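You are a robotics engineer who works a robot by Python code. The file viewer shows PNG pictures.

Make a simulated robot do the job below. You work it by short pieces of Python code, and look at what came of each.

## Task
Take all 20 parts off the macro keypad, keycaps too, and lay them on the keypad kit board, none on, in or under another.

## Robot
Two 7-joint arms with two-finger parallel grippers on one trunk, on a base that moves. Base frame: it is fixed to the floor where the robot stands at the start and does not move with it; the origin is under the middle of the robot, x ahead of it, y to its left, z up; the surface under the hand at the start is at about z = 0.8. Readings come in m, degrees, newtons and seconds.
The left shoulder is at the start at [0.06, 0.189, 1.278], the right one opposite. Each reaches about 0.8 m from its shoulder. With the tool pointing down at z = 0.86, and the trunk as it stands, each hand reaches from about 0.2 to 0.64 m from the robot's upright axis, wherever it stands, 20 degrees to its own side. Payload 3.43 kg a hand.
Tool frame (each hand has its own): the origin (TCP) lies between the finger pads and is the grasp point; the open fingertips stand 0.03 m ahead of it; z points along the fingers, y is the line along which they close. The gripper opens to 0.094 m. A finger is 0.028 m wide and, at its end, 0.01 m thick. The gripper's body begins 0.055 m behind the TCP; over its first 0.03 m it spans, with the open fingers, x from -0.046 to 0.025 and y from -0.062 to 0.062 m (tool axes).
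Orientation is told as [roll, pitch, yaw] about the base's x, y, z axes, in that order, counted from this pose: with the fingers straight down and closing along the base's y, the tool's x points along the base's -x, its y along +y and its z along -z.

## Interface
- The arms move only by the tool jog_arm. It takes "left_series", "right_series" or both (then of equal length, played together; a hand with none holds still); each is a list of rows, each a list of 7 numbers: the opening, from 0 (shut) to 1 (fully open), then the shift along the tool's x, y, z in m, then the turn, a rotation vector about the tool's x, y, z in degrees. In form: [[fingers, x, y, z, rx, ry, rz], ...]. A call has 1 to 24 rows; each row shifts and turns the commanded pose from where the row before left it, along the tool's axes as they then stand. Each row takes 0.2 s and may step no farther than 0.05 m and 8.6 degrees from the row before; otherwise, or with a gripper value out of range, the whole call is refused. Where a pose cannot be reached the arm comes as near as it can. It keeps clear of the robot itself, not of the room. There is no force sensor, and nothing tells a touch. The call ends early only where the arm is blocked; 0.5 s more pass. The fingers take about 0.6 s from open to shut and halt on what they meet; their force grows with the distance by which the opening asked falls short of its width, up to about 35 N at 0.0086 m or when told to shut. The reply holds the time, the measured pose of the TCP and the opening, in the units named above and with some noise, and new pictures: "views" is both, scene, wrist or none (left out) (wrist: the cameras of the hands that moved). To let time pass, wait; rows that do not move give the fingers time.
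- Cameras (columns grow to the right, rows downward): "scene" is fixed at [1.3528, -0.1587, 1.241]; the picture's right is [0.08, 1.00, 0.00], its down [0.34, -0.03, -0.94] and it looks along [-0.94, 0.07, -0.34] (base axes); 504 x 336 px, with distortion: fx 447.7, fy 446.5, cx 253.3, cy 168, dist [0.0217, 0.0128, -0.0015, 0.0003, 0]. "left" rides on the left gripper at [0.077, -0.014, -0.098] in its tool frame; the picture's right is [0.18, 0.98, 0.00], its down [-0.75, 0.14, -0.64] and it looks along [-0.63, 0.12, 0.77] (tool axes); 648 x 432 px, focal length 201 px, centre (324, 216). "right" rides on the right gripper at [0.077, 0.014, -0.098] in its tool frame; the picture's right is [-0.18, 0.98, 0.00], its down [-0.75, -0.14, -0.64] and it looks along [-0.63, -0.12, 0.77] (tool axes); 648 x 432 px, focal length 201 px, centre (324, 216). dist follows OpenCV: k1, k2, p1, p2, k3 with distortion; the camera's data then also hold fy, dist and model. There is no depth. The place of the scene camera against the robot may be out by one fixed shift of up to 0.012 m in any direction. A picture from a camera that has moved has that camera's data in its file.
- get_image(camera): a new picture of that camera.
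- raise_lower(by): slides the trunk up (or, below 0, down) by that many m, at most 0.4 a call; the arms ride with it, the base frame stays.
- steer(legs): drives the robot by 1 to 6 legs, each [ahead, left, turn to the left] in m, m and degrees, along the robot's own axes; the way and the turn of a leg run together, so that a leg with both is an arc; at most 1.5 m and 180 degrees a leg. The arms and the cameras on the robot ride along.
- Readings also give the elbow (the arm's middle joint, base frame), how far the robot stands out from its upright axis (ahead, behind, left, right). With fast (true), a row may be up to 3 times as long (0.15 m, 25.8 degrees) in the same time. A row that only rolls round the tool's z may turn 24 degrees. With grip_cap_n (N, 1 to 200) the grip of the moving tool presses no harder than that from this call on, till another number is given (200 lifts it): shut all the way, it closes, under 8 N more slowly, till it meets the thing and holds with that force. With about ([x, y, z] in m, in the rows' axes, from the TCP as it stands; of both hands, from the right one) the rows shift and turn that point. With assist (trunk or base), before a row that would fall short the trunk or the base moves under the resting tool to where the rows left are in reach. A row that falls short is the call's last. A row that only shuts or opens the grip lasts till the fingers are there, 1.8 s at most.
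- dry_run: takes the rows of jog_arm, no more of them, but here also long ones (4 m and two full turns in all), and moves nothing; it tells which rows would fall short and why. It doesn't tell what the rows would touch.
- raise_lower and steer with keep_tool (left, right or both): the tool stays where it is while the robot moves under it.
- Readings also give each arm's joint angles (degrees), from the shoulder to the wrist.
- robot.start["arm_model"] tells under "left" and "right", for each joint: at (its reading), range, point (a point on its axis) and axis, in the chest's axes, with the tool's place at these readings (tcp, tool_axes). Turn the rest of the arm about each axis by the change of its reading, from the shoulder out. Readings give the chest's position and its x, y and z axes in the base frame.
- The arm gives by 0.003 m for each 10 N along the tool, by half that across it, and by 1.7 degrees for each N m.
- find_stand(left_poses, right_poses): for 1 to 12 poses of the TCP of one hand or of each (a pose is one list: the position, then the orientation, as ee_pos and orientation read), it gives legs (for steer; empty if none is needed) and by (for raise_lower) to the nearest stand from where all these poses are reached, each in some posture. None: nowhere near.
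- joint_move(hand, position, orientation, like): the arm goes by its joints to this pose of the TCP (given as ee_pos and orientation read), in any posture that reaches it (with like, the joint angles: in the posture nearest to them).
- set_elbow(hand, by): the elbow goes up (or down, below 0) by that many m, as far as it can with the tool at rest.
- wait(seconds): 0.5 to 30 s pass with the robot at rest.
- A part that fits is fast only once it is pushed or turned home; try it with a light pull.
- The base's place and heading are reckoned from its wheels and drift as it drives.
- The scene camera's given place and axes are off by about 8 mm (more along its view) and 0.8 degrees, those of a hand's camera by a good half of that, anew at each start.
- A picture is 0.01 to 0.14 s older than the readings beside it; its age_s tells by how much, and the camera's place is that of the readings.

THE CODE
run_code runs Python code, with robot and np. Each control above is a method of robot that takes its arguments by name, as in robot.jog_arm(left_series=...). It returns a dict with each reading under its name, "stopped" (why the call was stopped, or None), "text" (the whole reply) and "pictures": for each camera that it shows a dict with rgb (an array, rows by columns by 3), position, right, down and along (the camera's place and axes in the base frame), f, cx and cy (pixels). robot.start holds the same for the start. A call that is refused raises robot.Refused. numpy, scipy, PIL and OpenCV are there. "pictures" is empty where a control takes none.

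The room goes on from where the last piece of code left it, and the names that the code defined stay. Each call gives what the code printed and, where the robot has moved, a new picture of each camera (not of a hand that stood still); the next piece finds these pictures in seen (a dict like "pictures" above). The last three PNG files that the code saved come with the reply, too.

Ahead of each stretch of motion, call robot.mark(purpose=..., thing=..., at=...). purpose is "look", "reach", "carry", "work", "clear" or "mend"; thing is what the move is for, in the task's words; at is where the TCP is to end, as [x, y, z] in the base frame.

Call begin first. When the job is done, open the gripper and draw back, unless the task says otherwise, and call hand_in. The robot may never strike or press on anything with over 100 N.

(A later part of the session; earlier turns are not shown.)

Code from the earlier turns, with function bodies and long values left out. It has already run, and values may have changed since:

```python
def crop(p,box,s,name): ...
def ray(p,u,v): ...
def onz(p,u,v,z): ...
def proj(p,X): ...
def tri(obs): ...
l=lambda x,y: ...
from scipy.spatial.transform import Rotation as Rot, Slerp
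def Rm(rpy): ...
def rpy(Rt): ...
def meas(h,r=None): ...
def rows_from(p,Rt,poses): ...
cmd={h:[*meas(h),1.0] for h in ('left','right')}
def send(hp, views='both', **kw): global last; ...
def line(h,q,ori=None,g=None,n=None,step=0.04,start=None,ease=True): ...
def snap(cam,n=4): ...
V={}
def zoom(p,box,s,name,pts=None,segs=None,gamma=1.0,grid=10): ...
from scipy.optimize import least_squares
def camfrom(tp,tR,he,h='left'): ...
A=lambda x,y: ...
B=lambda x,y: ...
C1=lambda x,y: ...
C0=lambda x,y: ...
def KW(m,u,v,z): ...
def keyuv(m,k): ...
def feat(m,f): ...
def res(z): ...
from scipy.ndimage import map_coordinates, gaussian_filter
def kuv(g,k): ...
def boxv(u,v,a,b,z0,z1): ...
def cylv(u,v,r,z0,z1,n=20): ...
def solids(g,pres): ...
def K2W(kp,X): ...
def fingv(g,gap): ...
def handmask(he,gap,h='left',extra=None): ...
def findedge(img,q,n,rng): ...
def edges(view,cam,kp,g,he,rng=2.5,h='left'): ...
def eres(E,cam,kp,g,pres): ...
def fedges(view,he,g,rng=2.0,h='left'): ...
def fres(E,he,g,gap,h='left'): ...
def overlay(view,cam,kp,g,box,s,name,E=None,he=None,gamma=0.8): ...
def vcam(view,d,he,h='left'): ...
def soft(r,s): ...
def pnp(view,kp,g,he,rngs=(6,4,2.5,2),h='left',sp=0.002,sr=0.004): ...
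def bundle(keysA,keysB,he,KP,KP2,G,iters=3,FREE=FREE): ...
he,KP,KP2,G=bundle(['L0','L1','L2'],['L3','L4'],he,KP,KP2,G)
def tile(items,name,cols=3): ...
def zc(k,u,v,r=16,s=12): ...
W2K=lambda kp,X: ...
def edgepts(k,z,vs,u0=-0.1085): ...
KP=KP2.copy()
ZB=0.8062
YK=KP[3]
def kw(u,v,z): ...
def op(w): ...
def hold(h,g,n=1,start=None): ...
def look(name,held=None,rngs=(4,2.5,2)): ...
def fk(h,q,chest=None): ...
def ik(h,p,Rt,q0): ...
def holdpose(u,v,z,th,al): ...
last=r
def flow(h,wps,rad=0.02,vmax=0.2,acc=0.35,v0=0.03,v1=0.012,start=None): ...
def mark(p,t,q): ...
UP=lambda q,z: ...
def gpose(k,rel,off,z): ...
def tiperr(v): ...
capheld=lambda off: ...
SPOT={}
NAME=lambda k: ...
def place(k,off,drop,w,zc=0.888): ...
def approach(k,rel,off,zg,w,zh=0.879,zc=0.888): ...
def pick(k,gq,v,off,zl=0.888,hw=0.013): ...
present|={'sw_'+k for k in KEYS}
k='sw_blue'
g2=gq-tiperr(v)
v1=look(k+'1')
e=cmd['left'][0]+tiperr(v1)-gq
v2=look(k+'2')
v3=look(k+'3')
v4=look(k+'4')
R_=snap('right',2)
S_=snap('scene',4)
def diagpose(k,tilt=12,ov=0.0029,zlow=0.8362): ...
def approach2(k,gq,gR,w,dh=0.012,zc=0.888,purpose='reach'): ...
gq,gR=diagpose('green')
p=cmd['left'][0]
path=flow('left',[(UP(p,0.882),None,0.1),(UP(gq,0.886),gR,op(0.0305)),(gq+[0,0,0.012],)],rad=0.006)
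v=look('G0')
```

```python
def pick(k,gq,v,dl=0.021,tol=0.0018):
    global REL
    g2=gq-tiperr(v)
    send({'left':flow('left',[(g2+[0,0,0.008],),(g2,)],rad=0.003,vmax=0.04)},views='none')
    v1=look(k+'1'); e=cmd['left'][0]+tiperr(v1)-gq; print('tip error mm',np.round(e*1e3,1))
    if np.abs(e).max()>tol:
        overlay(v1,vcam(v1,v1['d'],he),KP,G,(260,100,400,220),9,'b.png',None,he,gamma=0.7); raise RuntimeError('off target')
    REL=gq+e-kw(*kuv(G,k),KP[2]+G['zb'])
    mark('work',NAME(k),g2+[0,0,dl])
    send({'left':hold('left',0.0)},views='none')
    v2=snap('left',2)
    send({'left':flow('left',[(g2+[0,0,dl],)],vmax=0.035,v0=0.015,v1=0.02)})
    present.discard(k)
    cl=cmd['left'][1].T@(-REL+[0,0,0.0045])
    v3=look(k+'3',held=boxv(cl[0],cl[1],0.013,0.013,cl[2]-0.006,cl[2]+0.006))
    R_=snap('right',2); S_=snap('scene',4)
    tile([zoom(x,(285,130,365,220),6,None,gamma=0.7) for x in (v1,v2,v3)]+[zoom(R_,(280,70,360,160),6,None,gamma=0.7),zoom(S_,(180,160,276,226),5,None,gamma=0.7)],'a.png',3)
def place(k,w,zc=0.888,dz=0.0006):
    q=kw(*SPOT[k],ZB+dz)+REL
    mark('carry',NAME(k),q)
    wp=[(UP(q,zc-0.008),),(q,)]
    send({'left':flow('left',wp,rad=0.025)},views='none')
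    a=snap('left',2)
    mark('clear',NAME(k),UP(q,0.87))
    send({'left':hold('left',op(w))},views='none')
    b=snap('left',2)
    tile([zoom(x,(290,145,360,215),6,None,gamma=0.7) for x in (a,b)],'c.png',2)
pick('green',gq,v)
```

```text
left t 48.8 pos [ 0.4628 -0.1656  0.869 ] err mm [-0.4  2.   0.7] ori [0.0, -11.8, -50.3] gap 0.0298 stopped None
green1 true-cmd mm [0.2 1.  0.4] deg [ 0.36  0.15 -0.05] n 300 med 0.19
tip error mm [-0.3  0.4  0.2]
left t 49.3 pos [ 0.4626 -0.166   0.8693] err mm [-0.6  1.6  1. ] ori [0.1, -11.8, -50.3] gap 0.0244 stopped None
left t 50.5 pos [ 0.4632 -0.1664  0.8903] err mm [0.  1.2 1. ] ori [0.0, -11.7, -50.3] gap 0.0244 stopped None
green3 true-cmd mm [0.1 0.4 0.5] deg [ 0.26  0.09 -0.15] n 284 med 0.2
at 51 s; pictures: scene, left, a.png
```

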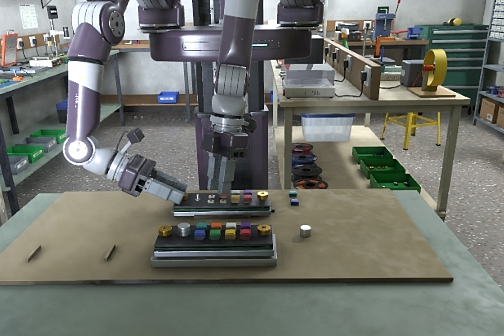

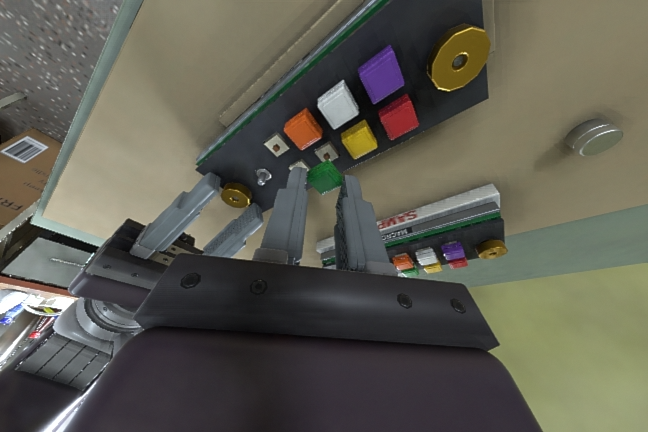

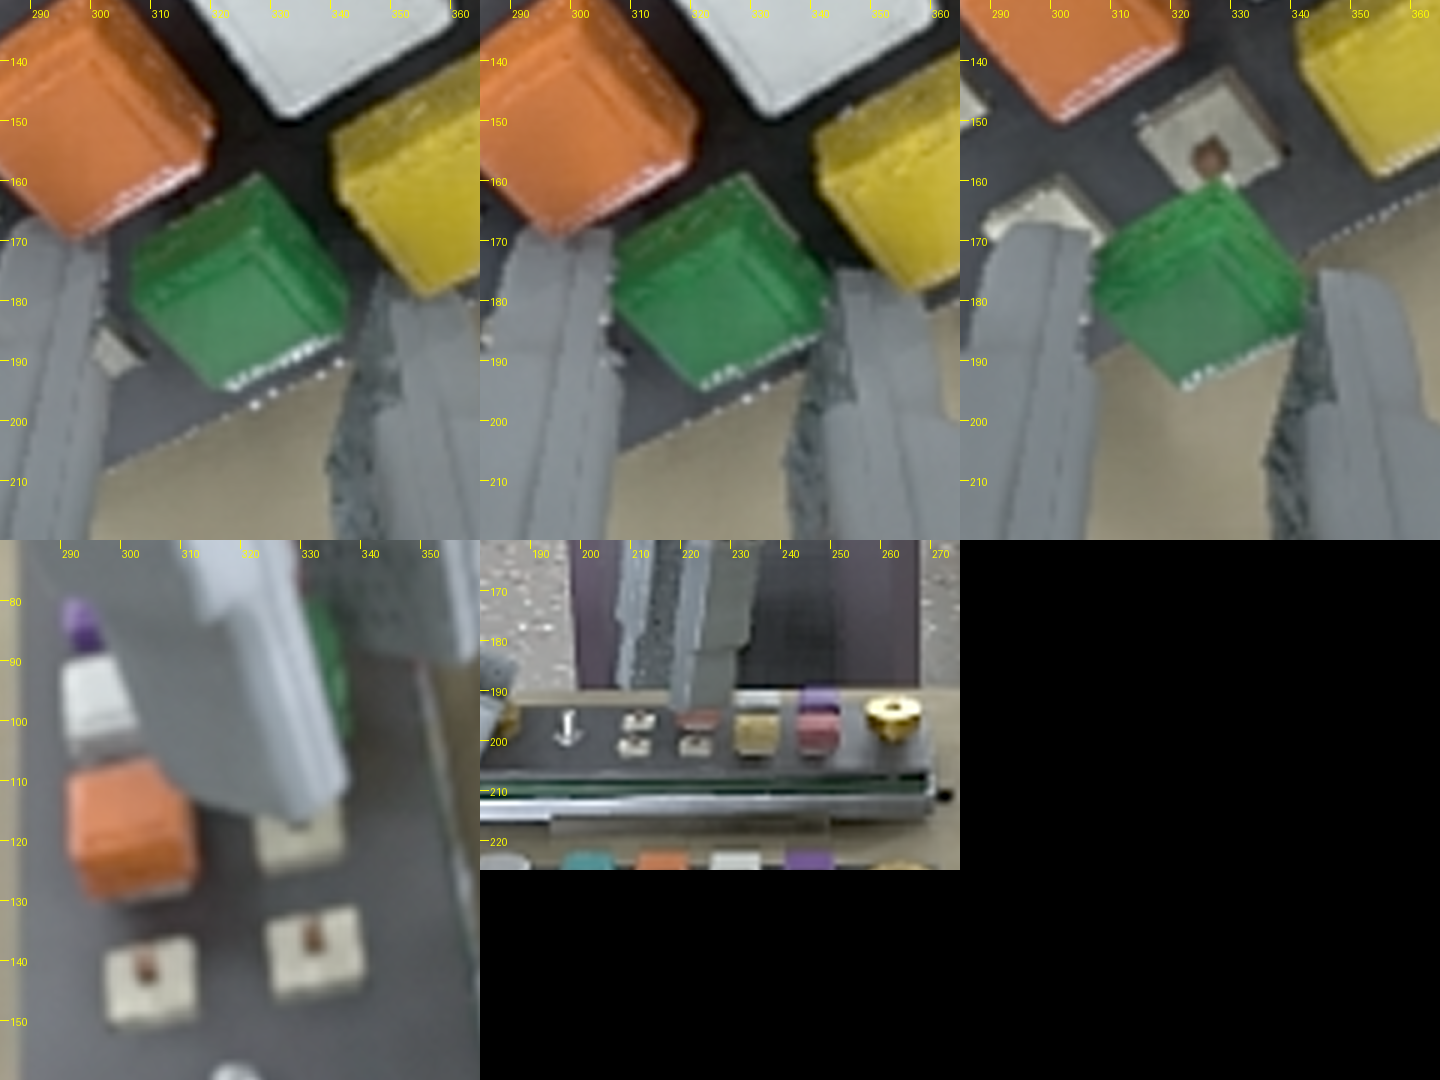

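```python
place('green',0.031)
gq,gR=gpose('orange',-90,0.0,0.8670)
approach2('orange',gq,gR,0.0235)
v=look('O0')
pick('orange',gq,v)
```

```text
left t 52.8 pos [0.4463 0.0454 0.8429] err mm [-0.4  1.   2.6] ori [0.0, -11.8, -50.4] gap 0.0244 stopped None
left t 53.4 pos [0.4474 0.0447 0.842 ] err mm [0.7 0.3 1.7] ori [0.0, -11.7, -50.4] gap 0.0301 stopped None
left t 56.5 pos [ 0.4356 -0.1594  0.8792] err mm [1.6 1.7 0.2] ori [-0.1, 0.4, -94.9] gap 0.0234 stopped None
O0 true-cmd mm [0.8 0.8 0.6] deg [-0.11 -0.15 -0.07] n 232 med 0.24
left t 57.3 pos [ 0.4337 -0.1587  0.8672] err mm [0.5 3.2 0.8] ori [-0.1, 0.4, -94.9] gap 0.0234 stopped None
orange1 true-cmd mm [0.1 2.6 0.5] deg [-0.21 -0.17 -0.11] n 227 med 0.26
tip error mm [-0.6  1.7 -0. ]
left t 57.8 pos [ 0.4335 -0.1594  0.8675] err mm [0.3 2.5 1.1] ori [-0.1, 0.1, -95.0] gap 0.0174 stopped None
left t 59.1 pos [ 0.4328 -0.1597  0.8867] err mm [-0.4  2.2 -0.7] ori [-0.2, 0.2, -95.0] gap 0.0174 stopped None
orange3 true-cmd mm [ 0.1  1.7 -1. ] deg [-0.09 -0.21 -0.09] n 219 med 0.3
at 59 s; pictures: scene, left, c.png, a.png
```

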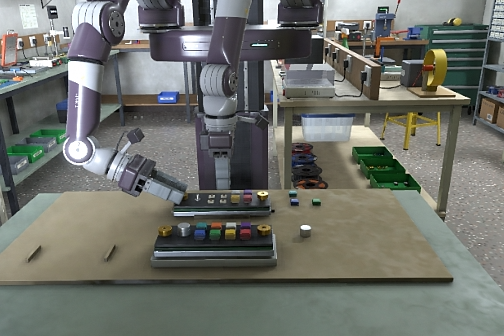

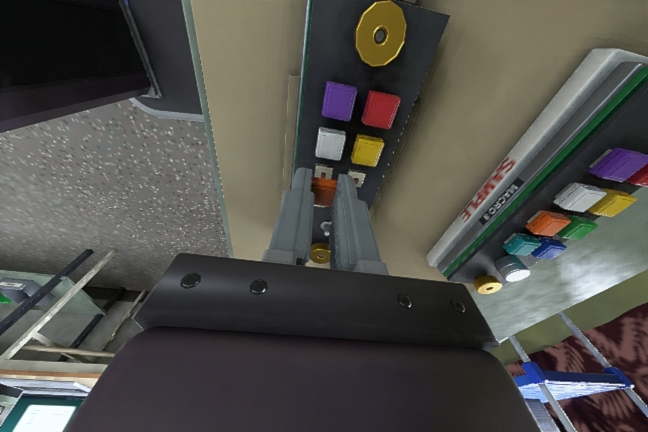

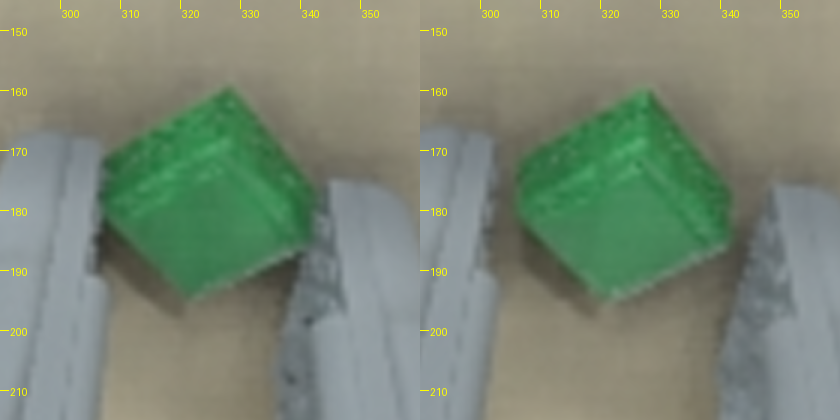

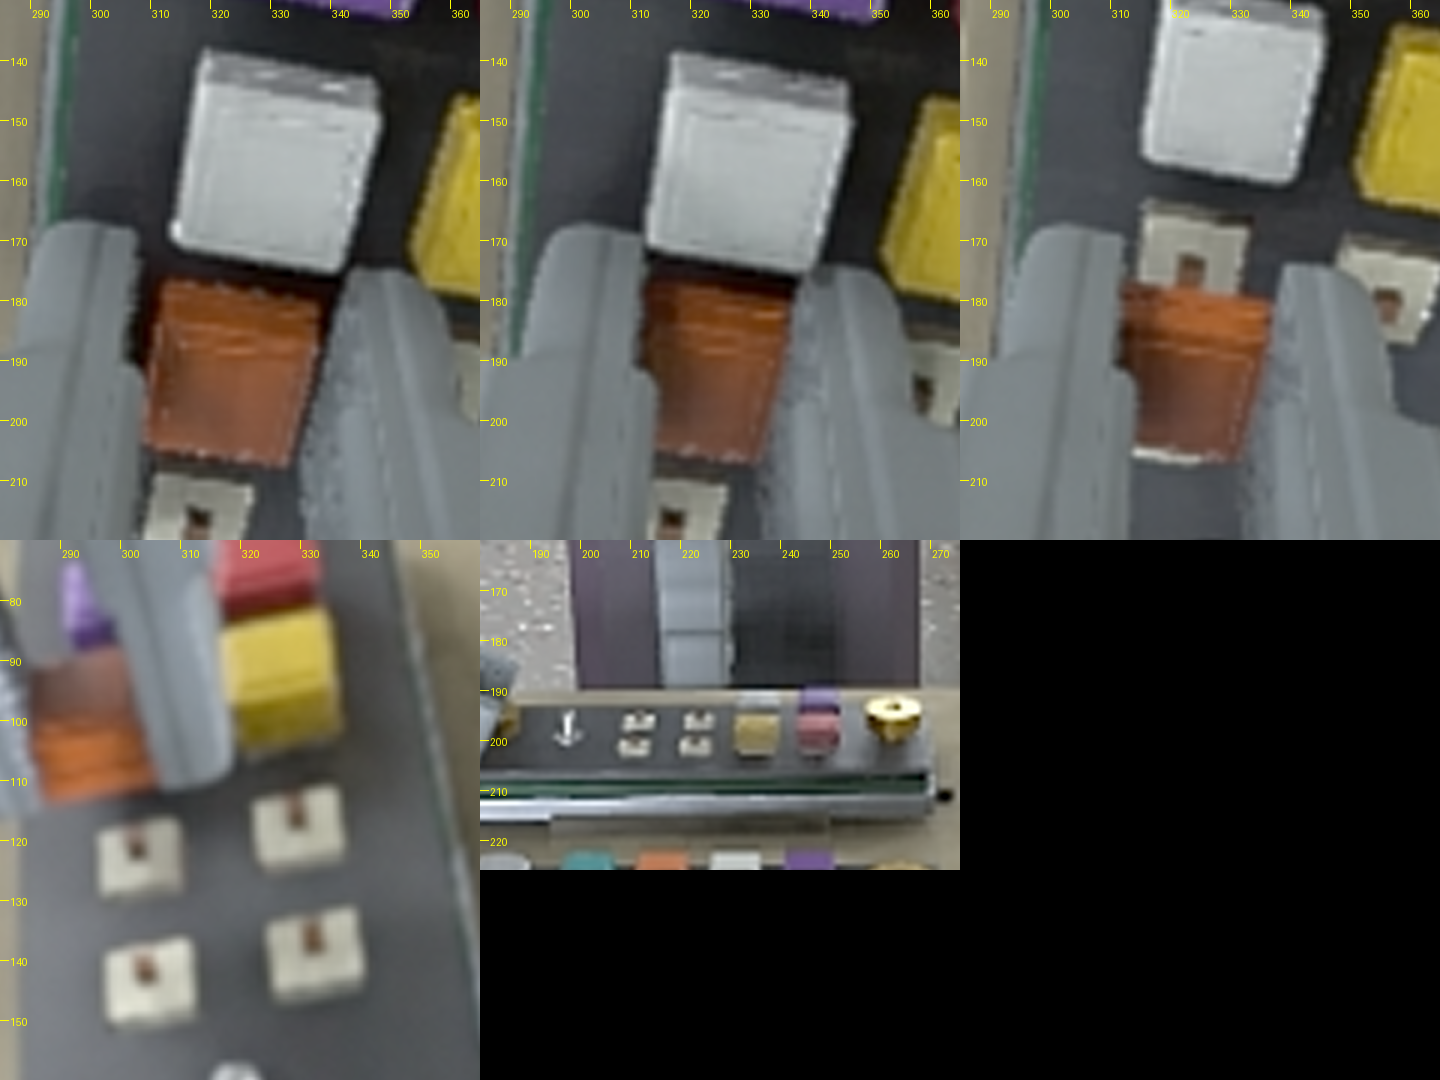

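```python
place('orange',0.0245)
gq,gR=diagpose('yellow')
approach2('yellow',gq,gR,0.0305)
v=look('Y0')
overlay(v,vcam(v,v['d'],he),KP,G,(200,20,500,240),5,'b.png',v['E'],he,gamma=0.7)
```

```text
left t 61.9 pos [0.396  0.0565 0.8404] err mm [0.2 3.2 1.7] ori [-0.2, 0.1, -95.0] gap 0.0174 stopped None
left t 62.5 pos [0.3972 0.056  0.8403] err mm [1.4 2.7 1.6] ori [-0.2, 0.1, -95.0] gap 0.0234 stopped None
left t 65.3 pos [ 0.4669 -0.1393  0.8795] err mm [ 0.8  0.7 -0.9] ori [-0.1, -11.8, -50.3] gap 0.0304 stopped None
Y0 true-cmd mm [ 1.4 -0.1 -0.9] deg [-0.02 -0.01 -0.34] n 248 med 0.22
at 65 s; pictures: scene, left, c.png, b.png
```

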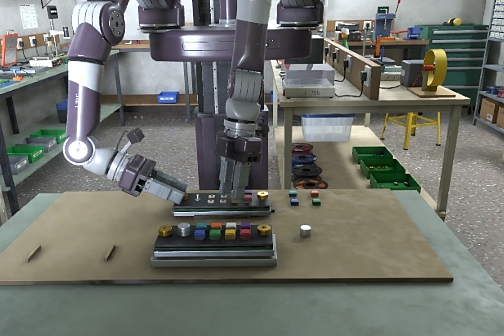

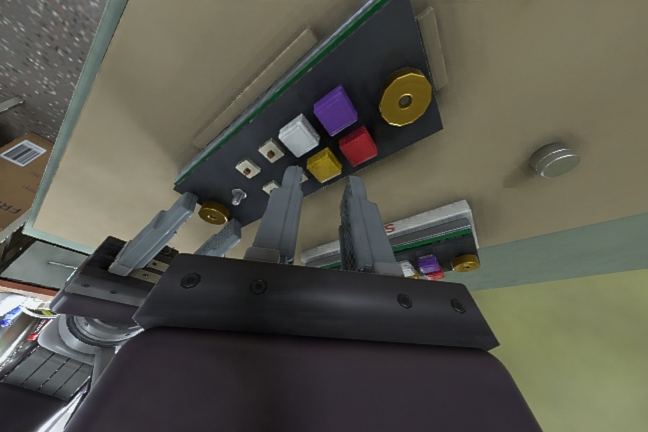

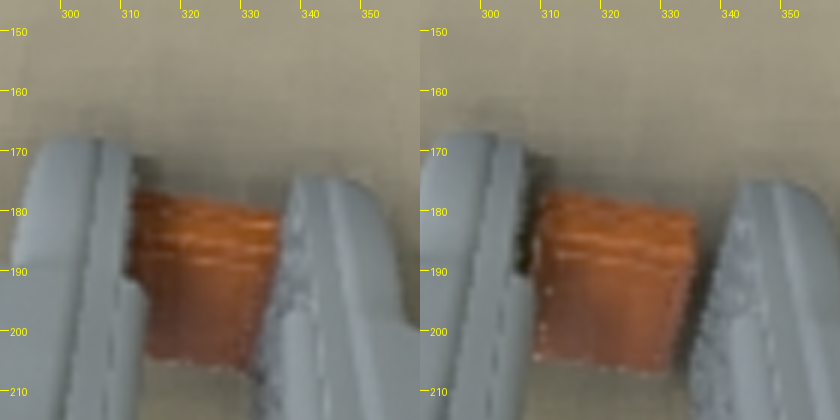

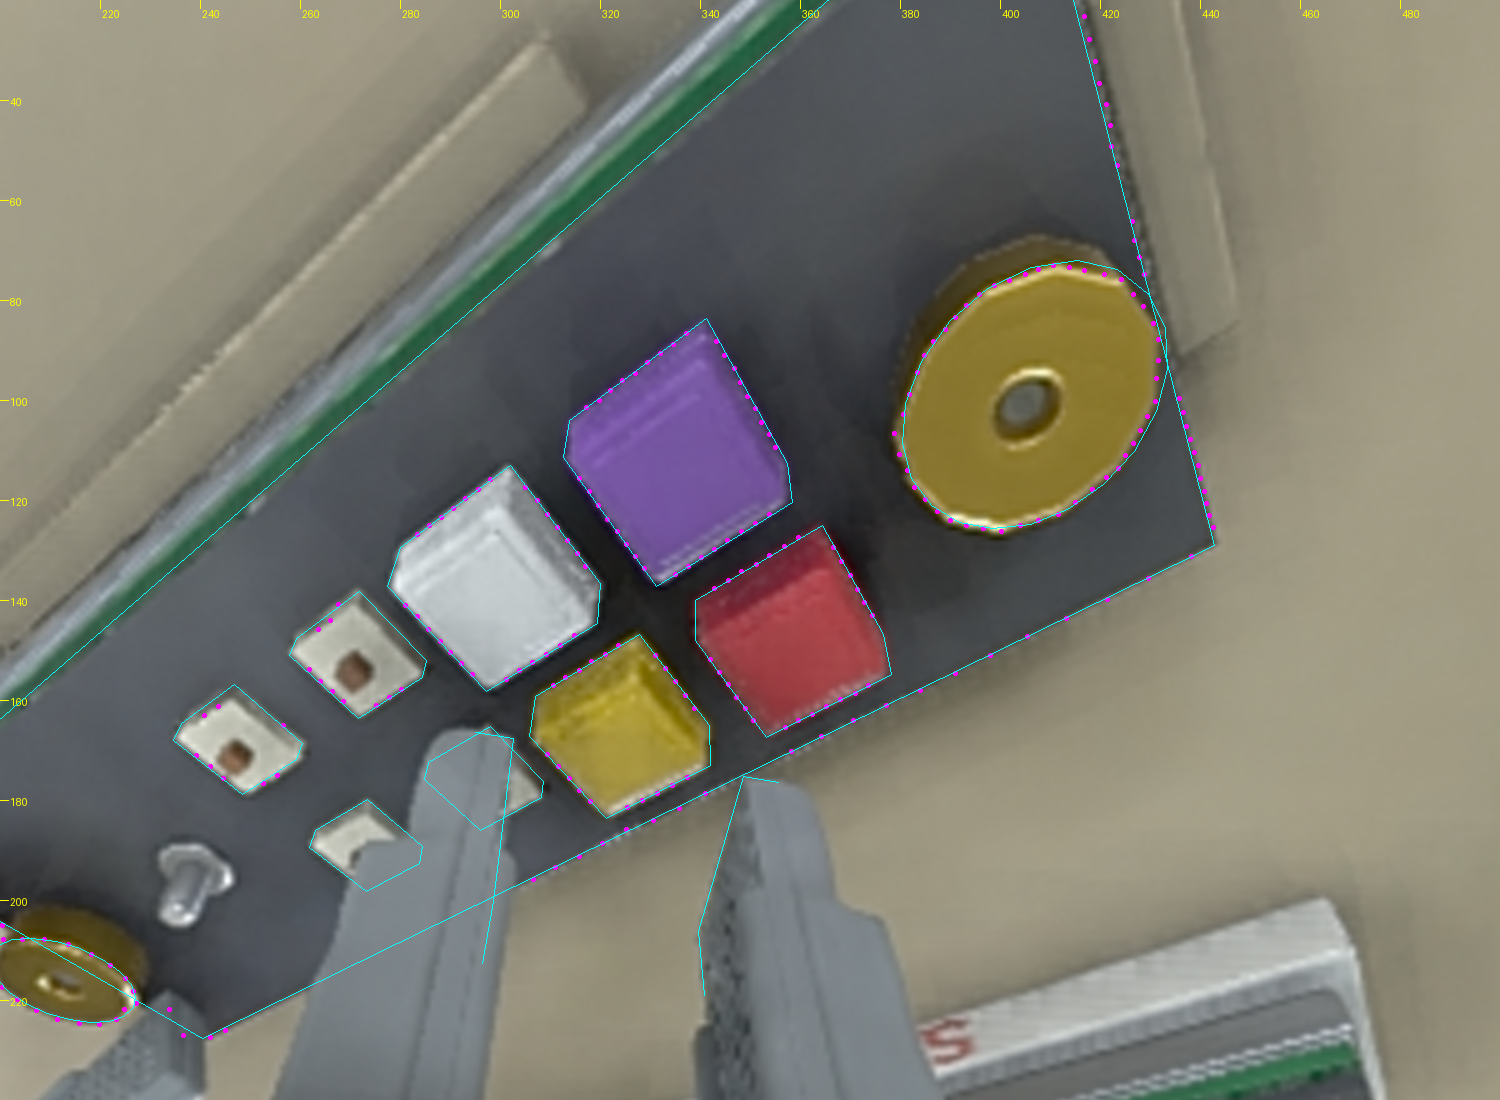

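```python
G['rn']=0.0124
pick('yellow',gq,v)
```

```text
left t 66.2 pos [ 0.4648 -0.1389  0.8687] err mm [ 0.2  0.9 -0.6] ori [-0.1, -11.8, -50.3] gap 0.0304 stopped None
yellow1 true-cmd mm [ 0.4 -0.1 -1.1] deg [ 0.    0.11 -0.36] n 231 med 0.32
tip error mm [-1.1  0.  -0.2]
left t 66.7 pos [ 0.4652 -0.1388  0.8692] err mm [ 0.6  1.  -0.1] ori [-0.1, -11.6, -49.9] gap 0.0241 stopped None
left t 67.9 pos [ 0.4646 -0.1382  0.8907] err mm [-0.   1.6  0.4] ori [-0.1, -11.6, -49.9] gap 0.0241 stopped None
yellow3 true-cmd mm [ 0.2  1.5 -0.2] deg [-0.02  0.09  0.02] n 222 med 0.24
at 68 s; pictures: scene, left, a.png
```

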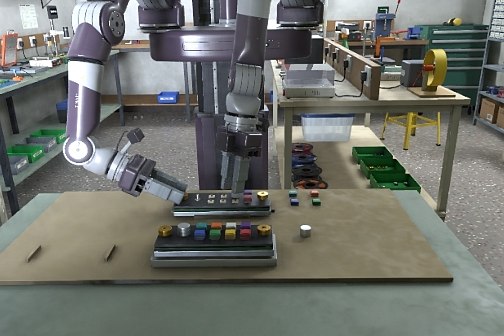

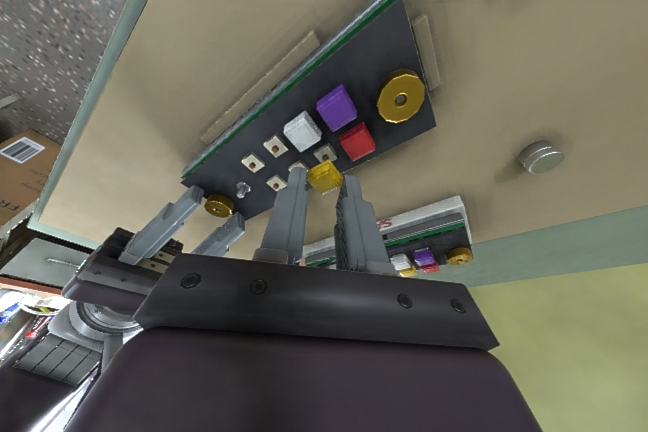

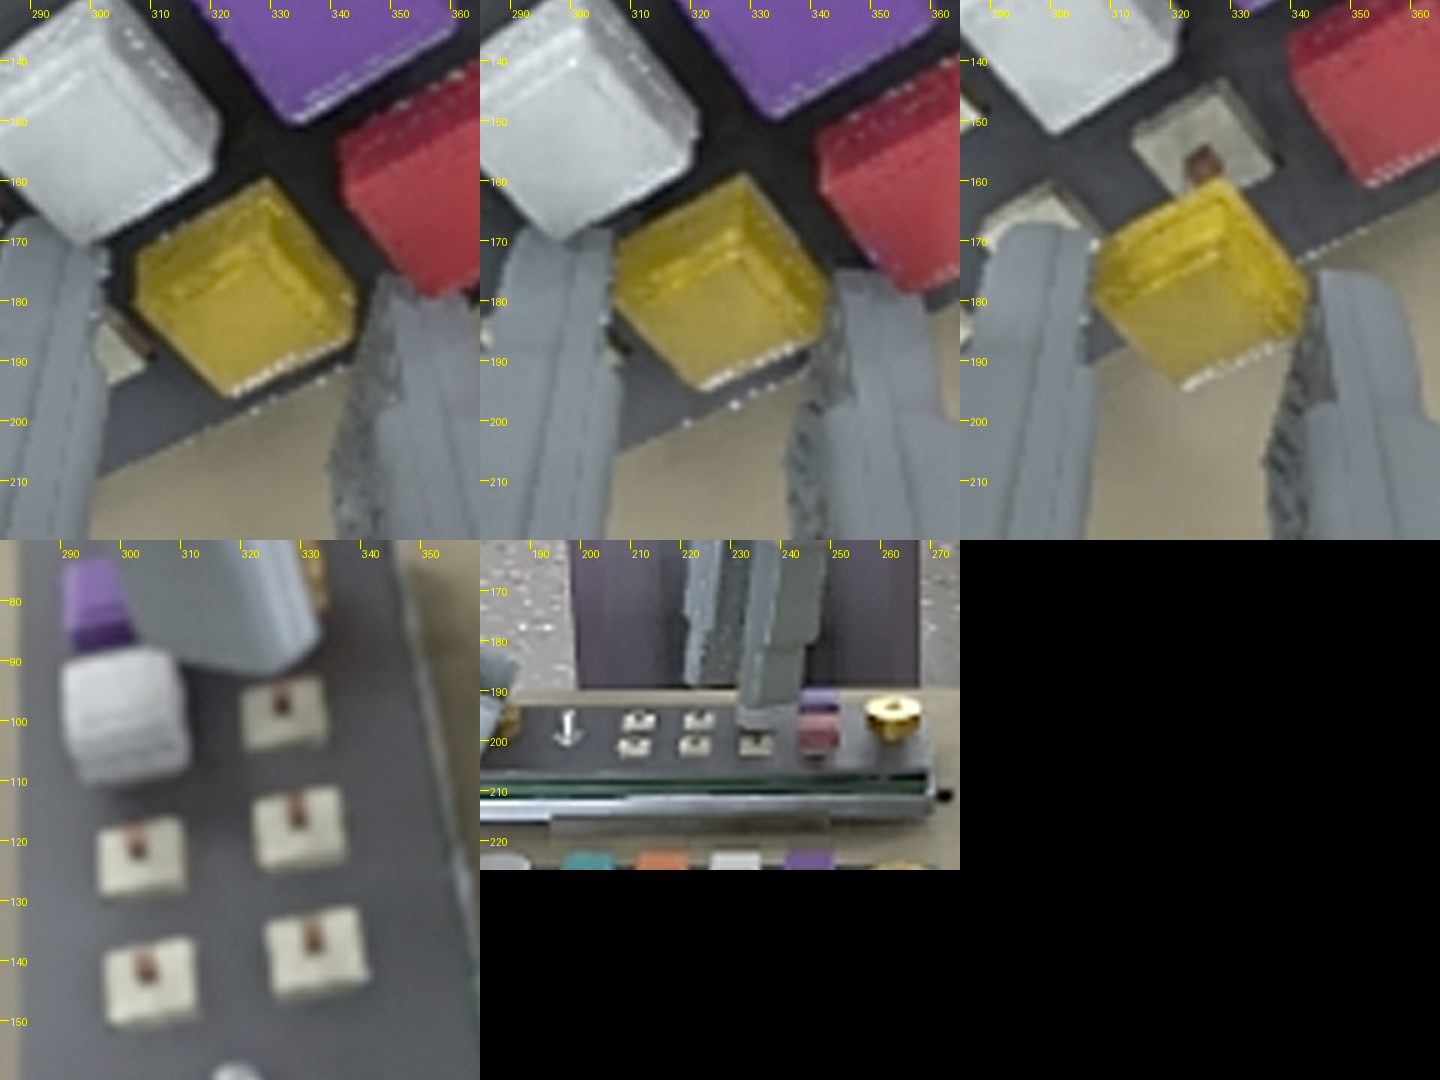

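```python
place('yellow',0.031)
gq,gR=gpose('white',-90,-0.001,0.8670)
gq=kw(*kuv(G,'white'),0.8670)+kw(0,-0.001,0)-kw(0,0,0)
approach2('white',gq,gR,0.0235)
v=look('W0')
pick('white',gq,v,tol=0.0022)
```

```text
left t 70.4 pos [0.4509 0.095  0.8425] err mm [0.6 1.2 2.6] ori [-0.2, -11.6, -49.9] gap 0.0241 stopped None
left t 70.9 pos [0.4513 0.0954 0.8407] err mm [1.  1.6 0.8] ori [0.0, -11.7, -50.4] gap 0.0301 stopped None
left t 73.5 pos [ 0.4366 -0.1329  0.8796] err mm [0.2 2.4 0.6] ori [0.0, 0.1, -95.0] gap 0.0234 stopped None
W0 true-cmd mm [ 0.4  1.1 -0. ] deg [-0.25 -0.05  0.05] n 142 med 0.27
left t 74.3 pos [ 0.4361 -0.1357  0.8671] err mm [0.1 0.6 0.1] ori [0.0, 0.1, -95.0] gap 0.0234 stopped None
white1 true-cmd mm [ 1.   1.1 -0.5] deg [-0.29 -0.1   0.02] n 139 med 0.27
tip error mm [ 0.6 -0.  -0.5]
left t 74.9 pos [ 0.4362 -0.1354  0.8674] err mm [0.2 0.9 0.4] ori [-0.1, 0.1, -95.0] gap 0.0172 stopped None
left t 76.0 pos [ 0.4373 -0.1374  0.8881] err mm [ 1.3 -1.1  0.1] ori [0.0, 0.1, -95.0] gap 0.0172 stopped None
white3 true-cmd mm [ 1.5 -0.2  0.1] deg [-0.28 -0.18  0.09] n 131 med 0.31
at 76 s; pictures: scene, left, c.png, a.png
```

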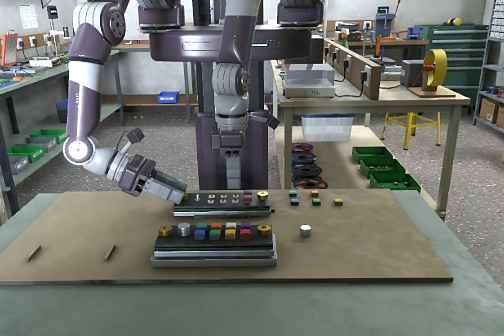

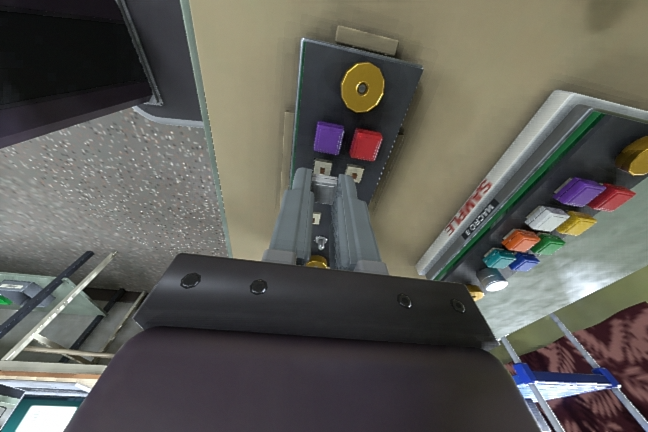

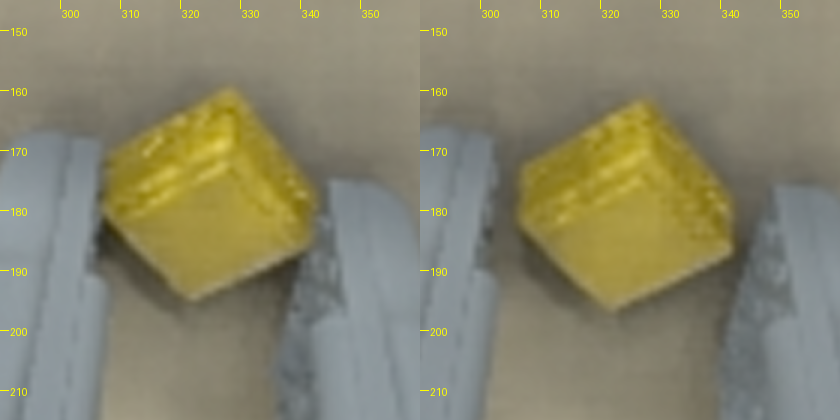

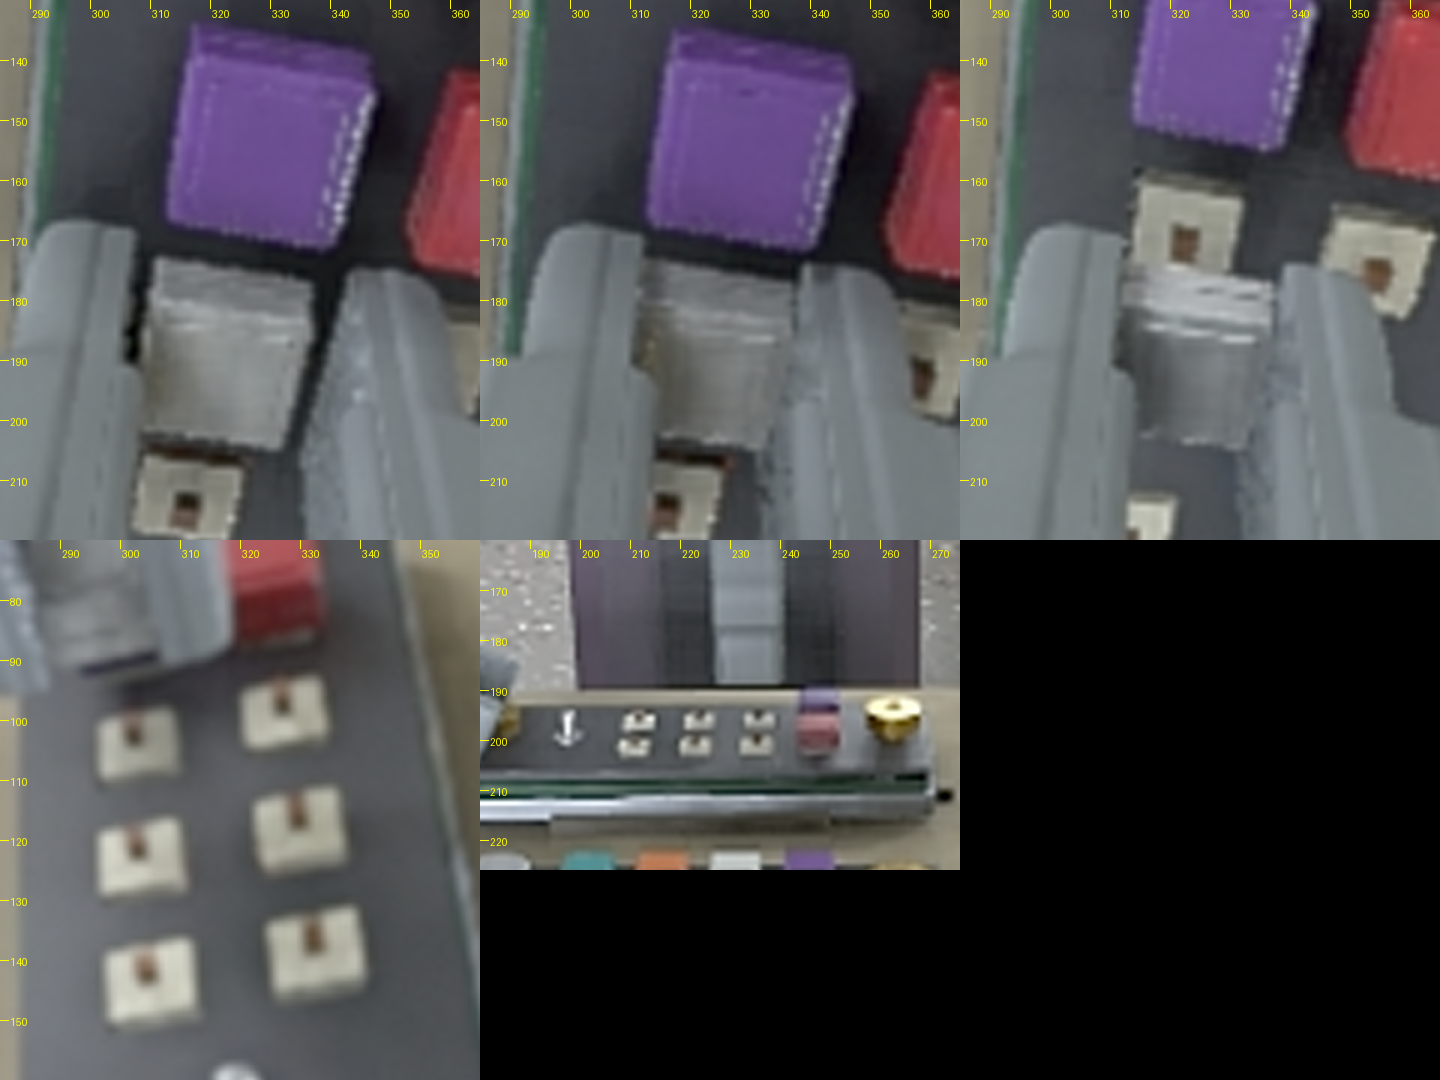

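```python
place('white',0.0245,dz=0.0012)
gq,gR=diagpose('red',ov=0.0026)
approach2('red',gq,gR,0.0305)
v=look('RD0')
pick('red',gq,v)
```

```text
left t 78.6 pos [0.4027 0.1021 0.8397] err mm [1.2 1.7 0.9] ori [0.0, 0.1, -94.9] gap 0.0172 stopped None
left t 79.1 pos [0.4017 0.1014 0.8388] err mm [0.2 1.  0. ] ori [0.0, 0.1, -95.0] gap 0.0234 stopped None
left t 82.1 pos [ 0.4694 -0.1121  0.88  ] err mm [ 0.7  1.2 -0.4] ori [0.0, -12.0, -49.9] gap 0.0293 stopped None
RD0 true-cmd mm [ 0.2  0.5 -0.3] deg [ 0.17  0.13 -0.05] n 160 med 0.23
left t 82.9 pos [ 0.469  -0.1114  0.8684] err mm [ 0.4  2.5 -0.3] ori [-0.1, -12.0, -49.9] gap 0.0293 stopped None
red1 true-cmd mm [ 0.3  1.1 -0.5] deg [ 0.16  0.17 -0.02] n 158 med 0.27
tip error mm [ 0.1  0.6 -0.2]
left t 83.5 pos [ 0.4687 -0.1116  0.8686] err mm [ 0.1  2.3 -0.1] ori [-0.1, -11.9, -49.9] gap 0.0243 stopped None
left t 84.8 pos [ 0.468  -0.1137  0.8902] err mm [-0.6  0.2  0.5] ori [-0.1, -11.9, -49.9] gap 0.0243 stopped None
red3 true-cmd mm [ 0.  -0.4 -0.5] deg [0.17 0.15 0.02] n 142 med 0.26
at 85 s; pictures: scene, left, c.png, a.png
```

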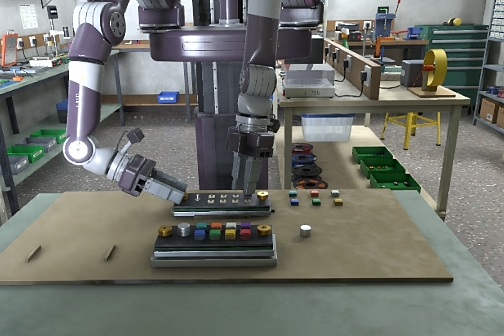

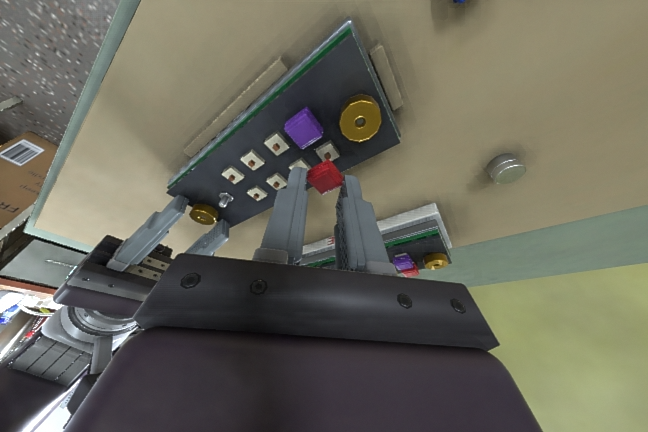

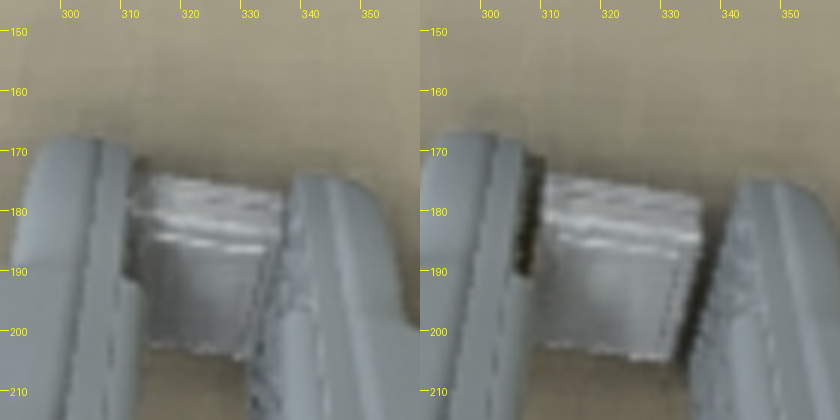

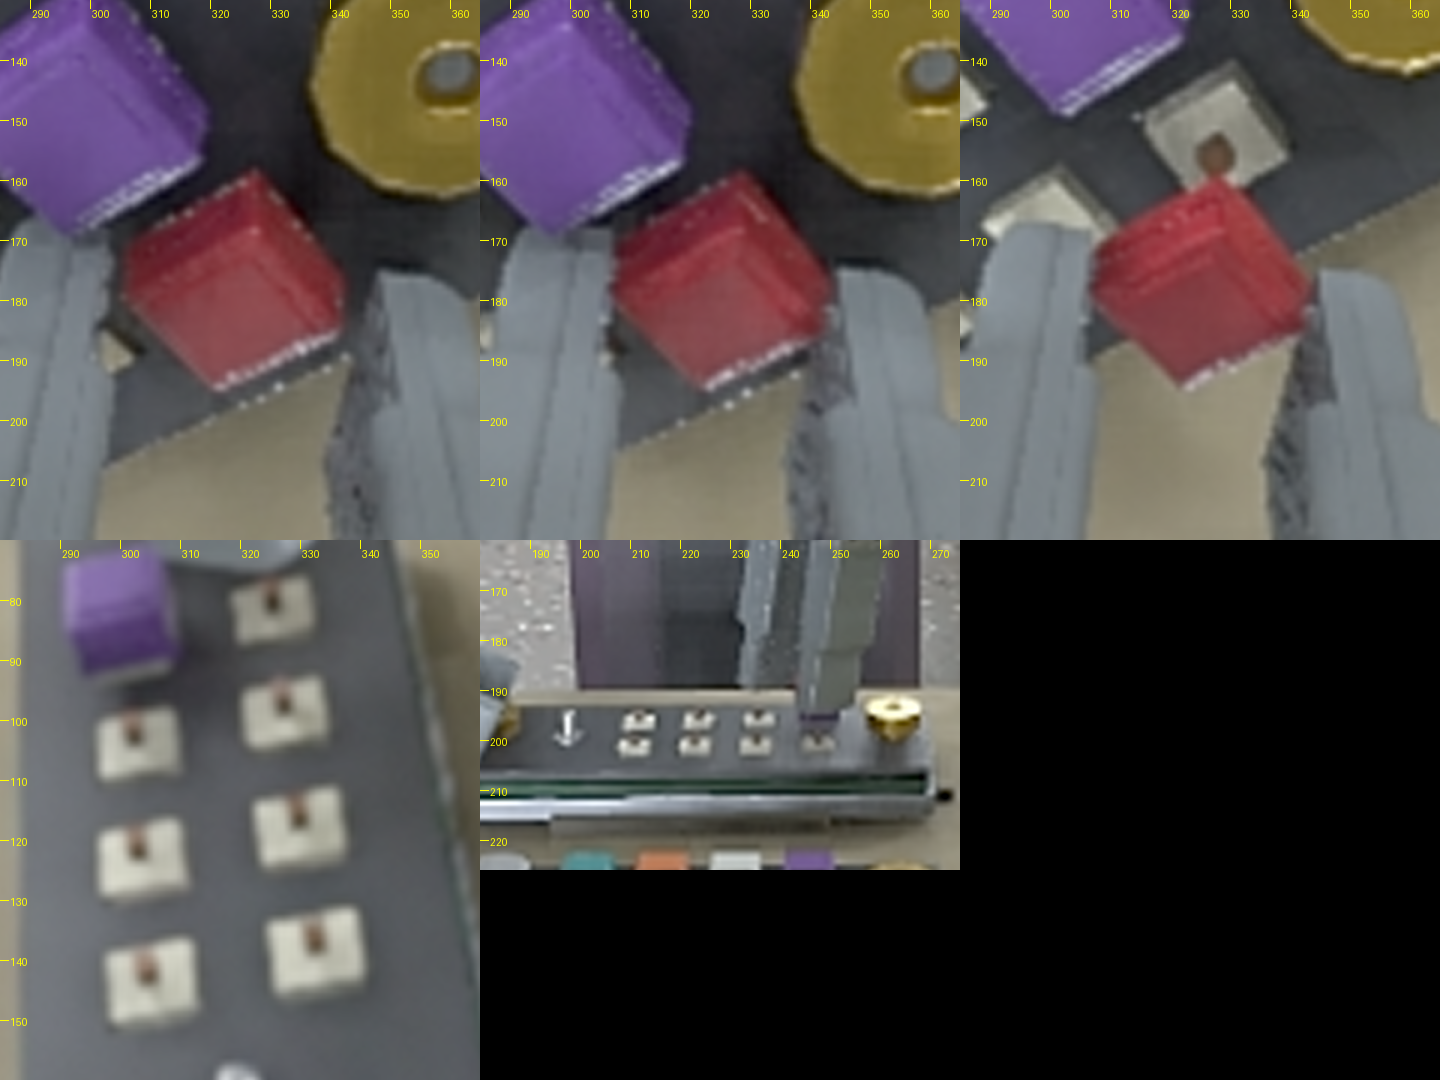

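```python
place('red',0.031,dz=0.0012)
gq,gR=gpose('purple',-90,0.001,0.8670)
approach2('purple',gq,gR,0.0235)
v=look('PU0')
pick('purple',gq,v,tol=0.0022)
```

```text
left t 87.3 pos [0.4572 0.146  0.8419] err mm [1.  2.  1.4] ori [-0.2, -11.9, -50.0] gap 0.0243 stopped None
left t 87.9 pos [0.4567 0.1456 0.8416] err mm [0.5 1.6 1.1] ori [-0.1, -11.8, -50.0] gap 0.0302 stopped None
left t 90.7 pos [ 0.4386 -0.1087  0.8786] err mm [-0.2 -0.3 -0.4] ori [-0.1, 0.1, -95.1] gap 0.0234 stopped None
PU0 true-cmd mm [ 0.9 -0.2 -1.1] deg [-0.26  0.06 -0.03] n 78 med 0.33
left t 91.4 pos [ 0.4382 -0.1069  0.8679] err mm [ 0.3  1.1 -0.2] ori [-0.1, 0.1, -95.1] gap 0.0234 stopped None
purple1 true-cmd mm [ 1.   0.4 -1.2] deg [-0.26  0.05 -0.09] n 72 med 0.31
tip error mm [ 0.1  0.6 -0.1]
left t 92.2 pos [ 0.4384 -0.1068  0.8679] err mm [ 0.5  1.2 -0.2] ori [-0.1, 0.1, -95.1] gap 0.0172 stopped None
left t 93.3 pos [ 0.4367 -0.1086  0.8883] err mm [-1.2 -0.6 -0.8] ori [0.0, 0.1, -95.1] gap 0.0172 stopped None
purple3 true-cmd mm [ 0.4 -0.3 -3. ] deg [ 0.04 -0.12 -0.01] n 54 med 0.3
at 93 s; pictures: scene, left, c.png, a.png
```

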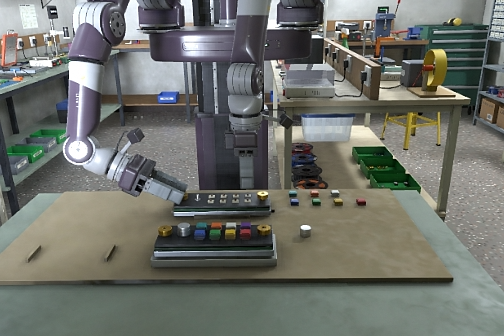

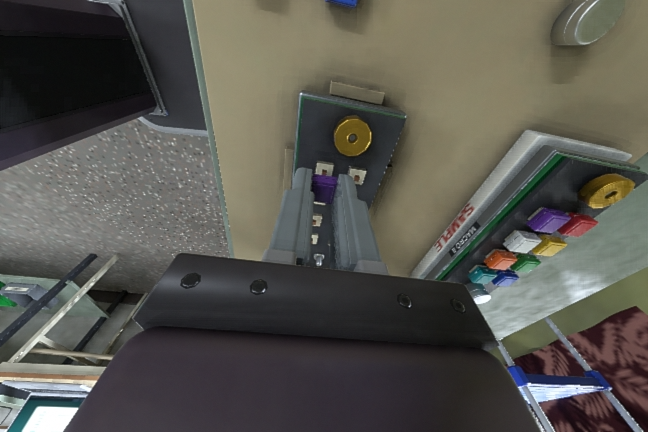

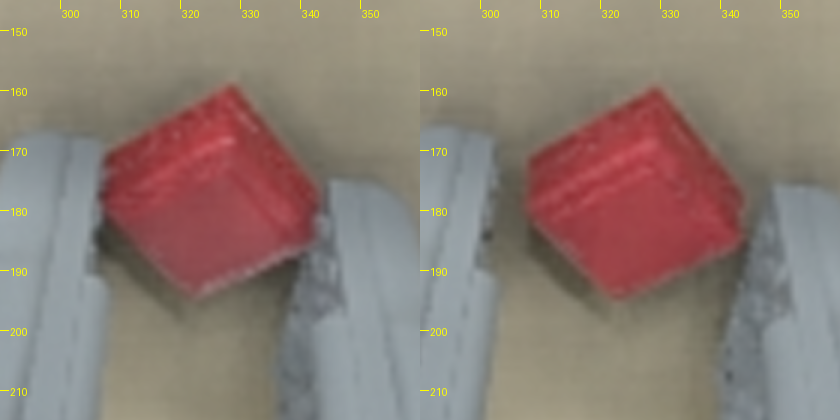

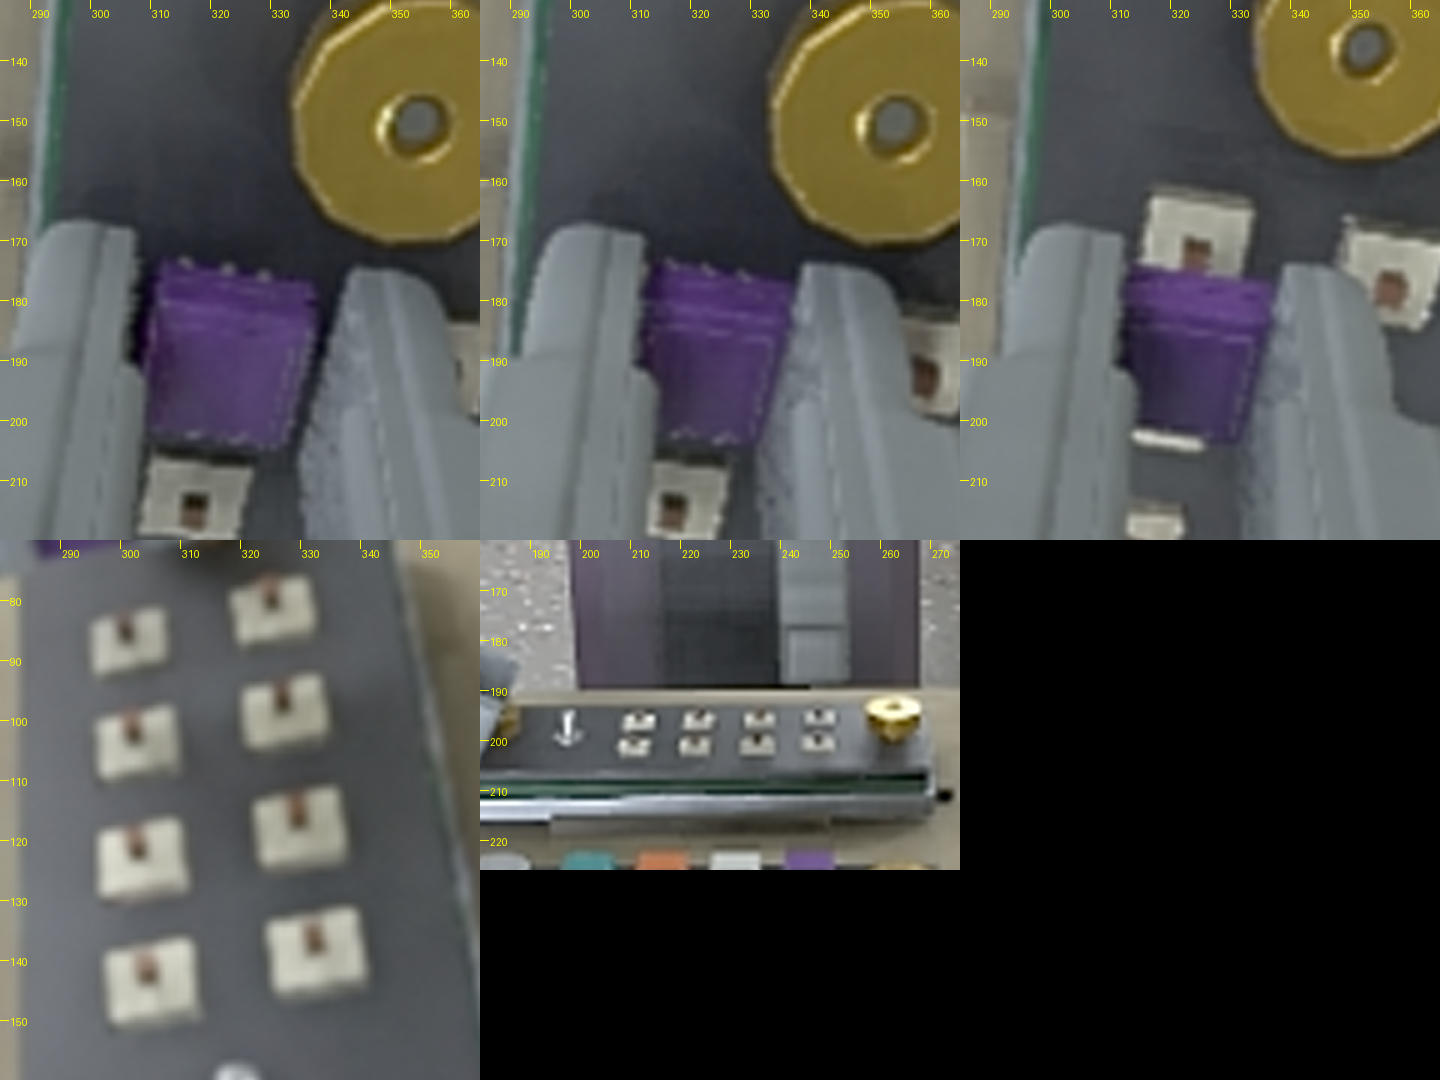

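```python
place('purple',0.0245,dz=0.0012)
NM={'nutL':'left thumb nut','nutR':'right thumb nut','plate':'top plate'}
NAME=lambda k:NM[k] if k in NM else (k[3:]+" key's switch") if k.startswith('sw_') else k+' keycap'
# orientation of the nut's flats from an earlier close view
def nutfit(v,sv,z=None):
    cam=vcam(v,v['d'],he); z=KP[2]+G['zn'] if z is None else z; img=gaussian_filter(v['rgb'],(0.5,0.5,0)); pts=[]
    mask=handmask(he,v['gap'])
    for a in np.radians(np.arange(0,360,3)):
        q=proj(cam,np.array([kw(r_*np.cos(a),sv+r_*np.sin(a),z) for r_ in (0.0123,0.0133)])); n=q[1]-q[0]; n/=np.linalg.norm(n)
        if mask[int(q[0,1]),int(q[0,0])]: continue
        o=findedge(img,q[0],n,2.5)
        if o is not None: pts.append(W2K(KP,onz(cam,*(q[0]+o*n),z))[0,:2]-[0,sv])
    pts=np.array(pts); best=None
    for ph in range(0,30,5):
        def f(x):
            d=pts-x[:2]; a=np.degrees(np.arctan2(d[:,1],d[:,0])); return (np.linalg.norm(d,axis=1)*np.cos(np.radians((a-x[3]+15)%30-15))-x[2])*1e3
        s=least_squares(f,[0,0,0.012,ph],loss='soft_l1',f_scale=0.1,x_scale=[1e-3,1e-3,1e-3,5])
        if best is None or s.cost<best.cost: best=s
    print('nut centre off mm',np.round(best.x[:2]*1e3,2),'apothem',round(best.x[2]*1e3,2),'flat normal at',round(best.x[3]%30,1),'n',len(pts),'res',np.median(np.abs(best.fun)).round(2))
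    return best.x
for k in ('O0','W0','white1','PU0','Y0','red1'): x=nutfit(V[k],G['vn'])
print(last['left_joint angles'])
```

```text
left t 96.0 pos [0.4066 0.1534 0.8413] err mm [1.2 2.6 2.1] ori [-0.1, 0.1, -95.1] gap 0.0172 stopped None
left t 96.7 pos [0.4063 0.1525 0.8391] err mm [ 0.9  1.7 -0.1] ori [-0.1, 0.1, -95.1] gap 0.0233 stopped None
nut centre off mm [ 0.2  -0.45] apothem 12.18 flat normal at 15.3 n 103 res 0.06
nut centre off mm [ 0.13 -0.18] apothem 12.27 flat normal at 15.0 n 120 res 0.1
nut centre off mm [ 0.19 -0.15] apothem 12.27 flat normal at 15.0 n 120 res 0.07
nut centre off mm [ 0.11 -0.2 ] apothem 12.29 flat normal at 15.6 n 120 res 0.1
nut centre off mm [ 0.05 -0.5 ] apothem 12.27 flat normal at 15.4 n 120 res 0.08
nut centre off mm [ 0.2  -0.23] apothem 12.37 flat normal at 15.0 n 116 res 0.07
[14.0, 50.5, 55.1, 64.7, -0.5, 9.7, -108.6]
at 97 s; pictures: scene, left, c.png
```

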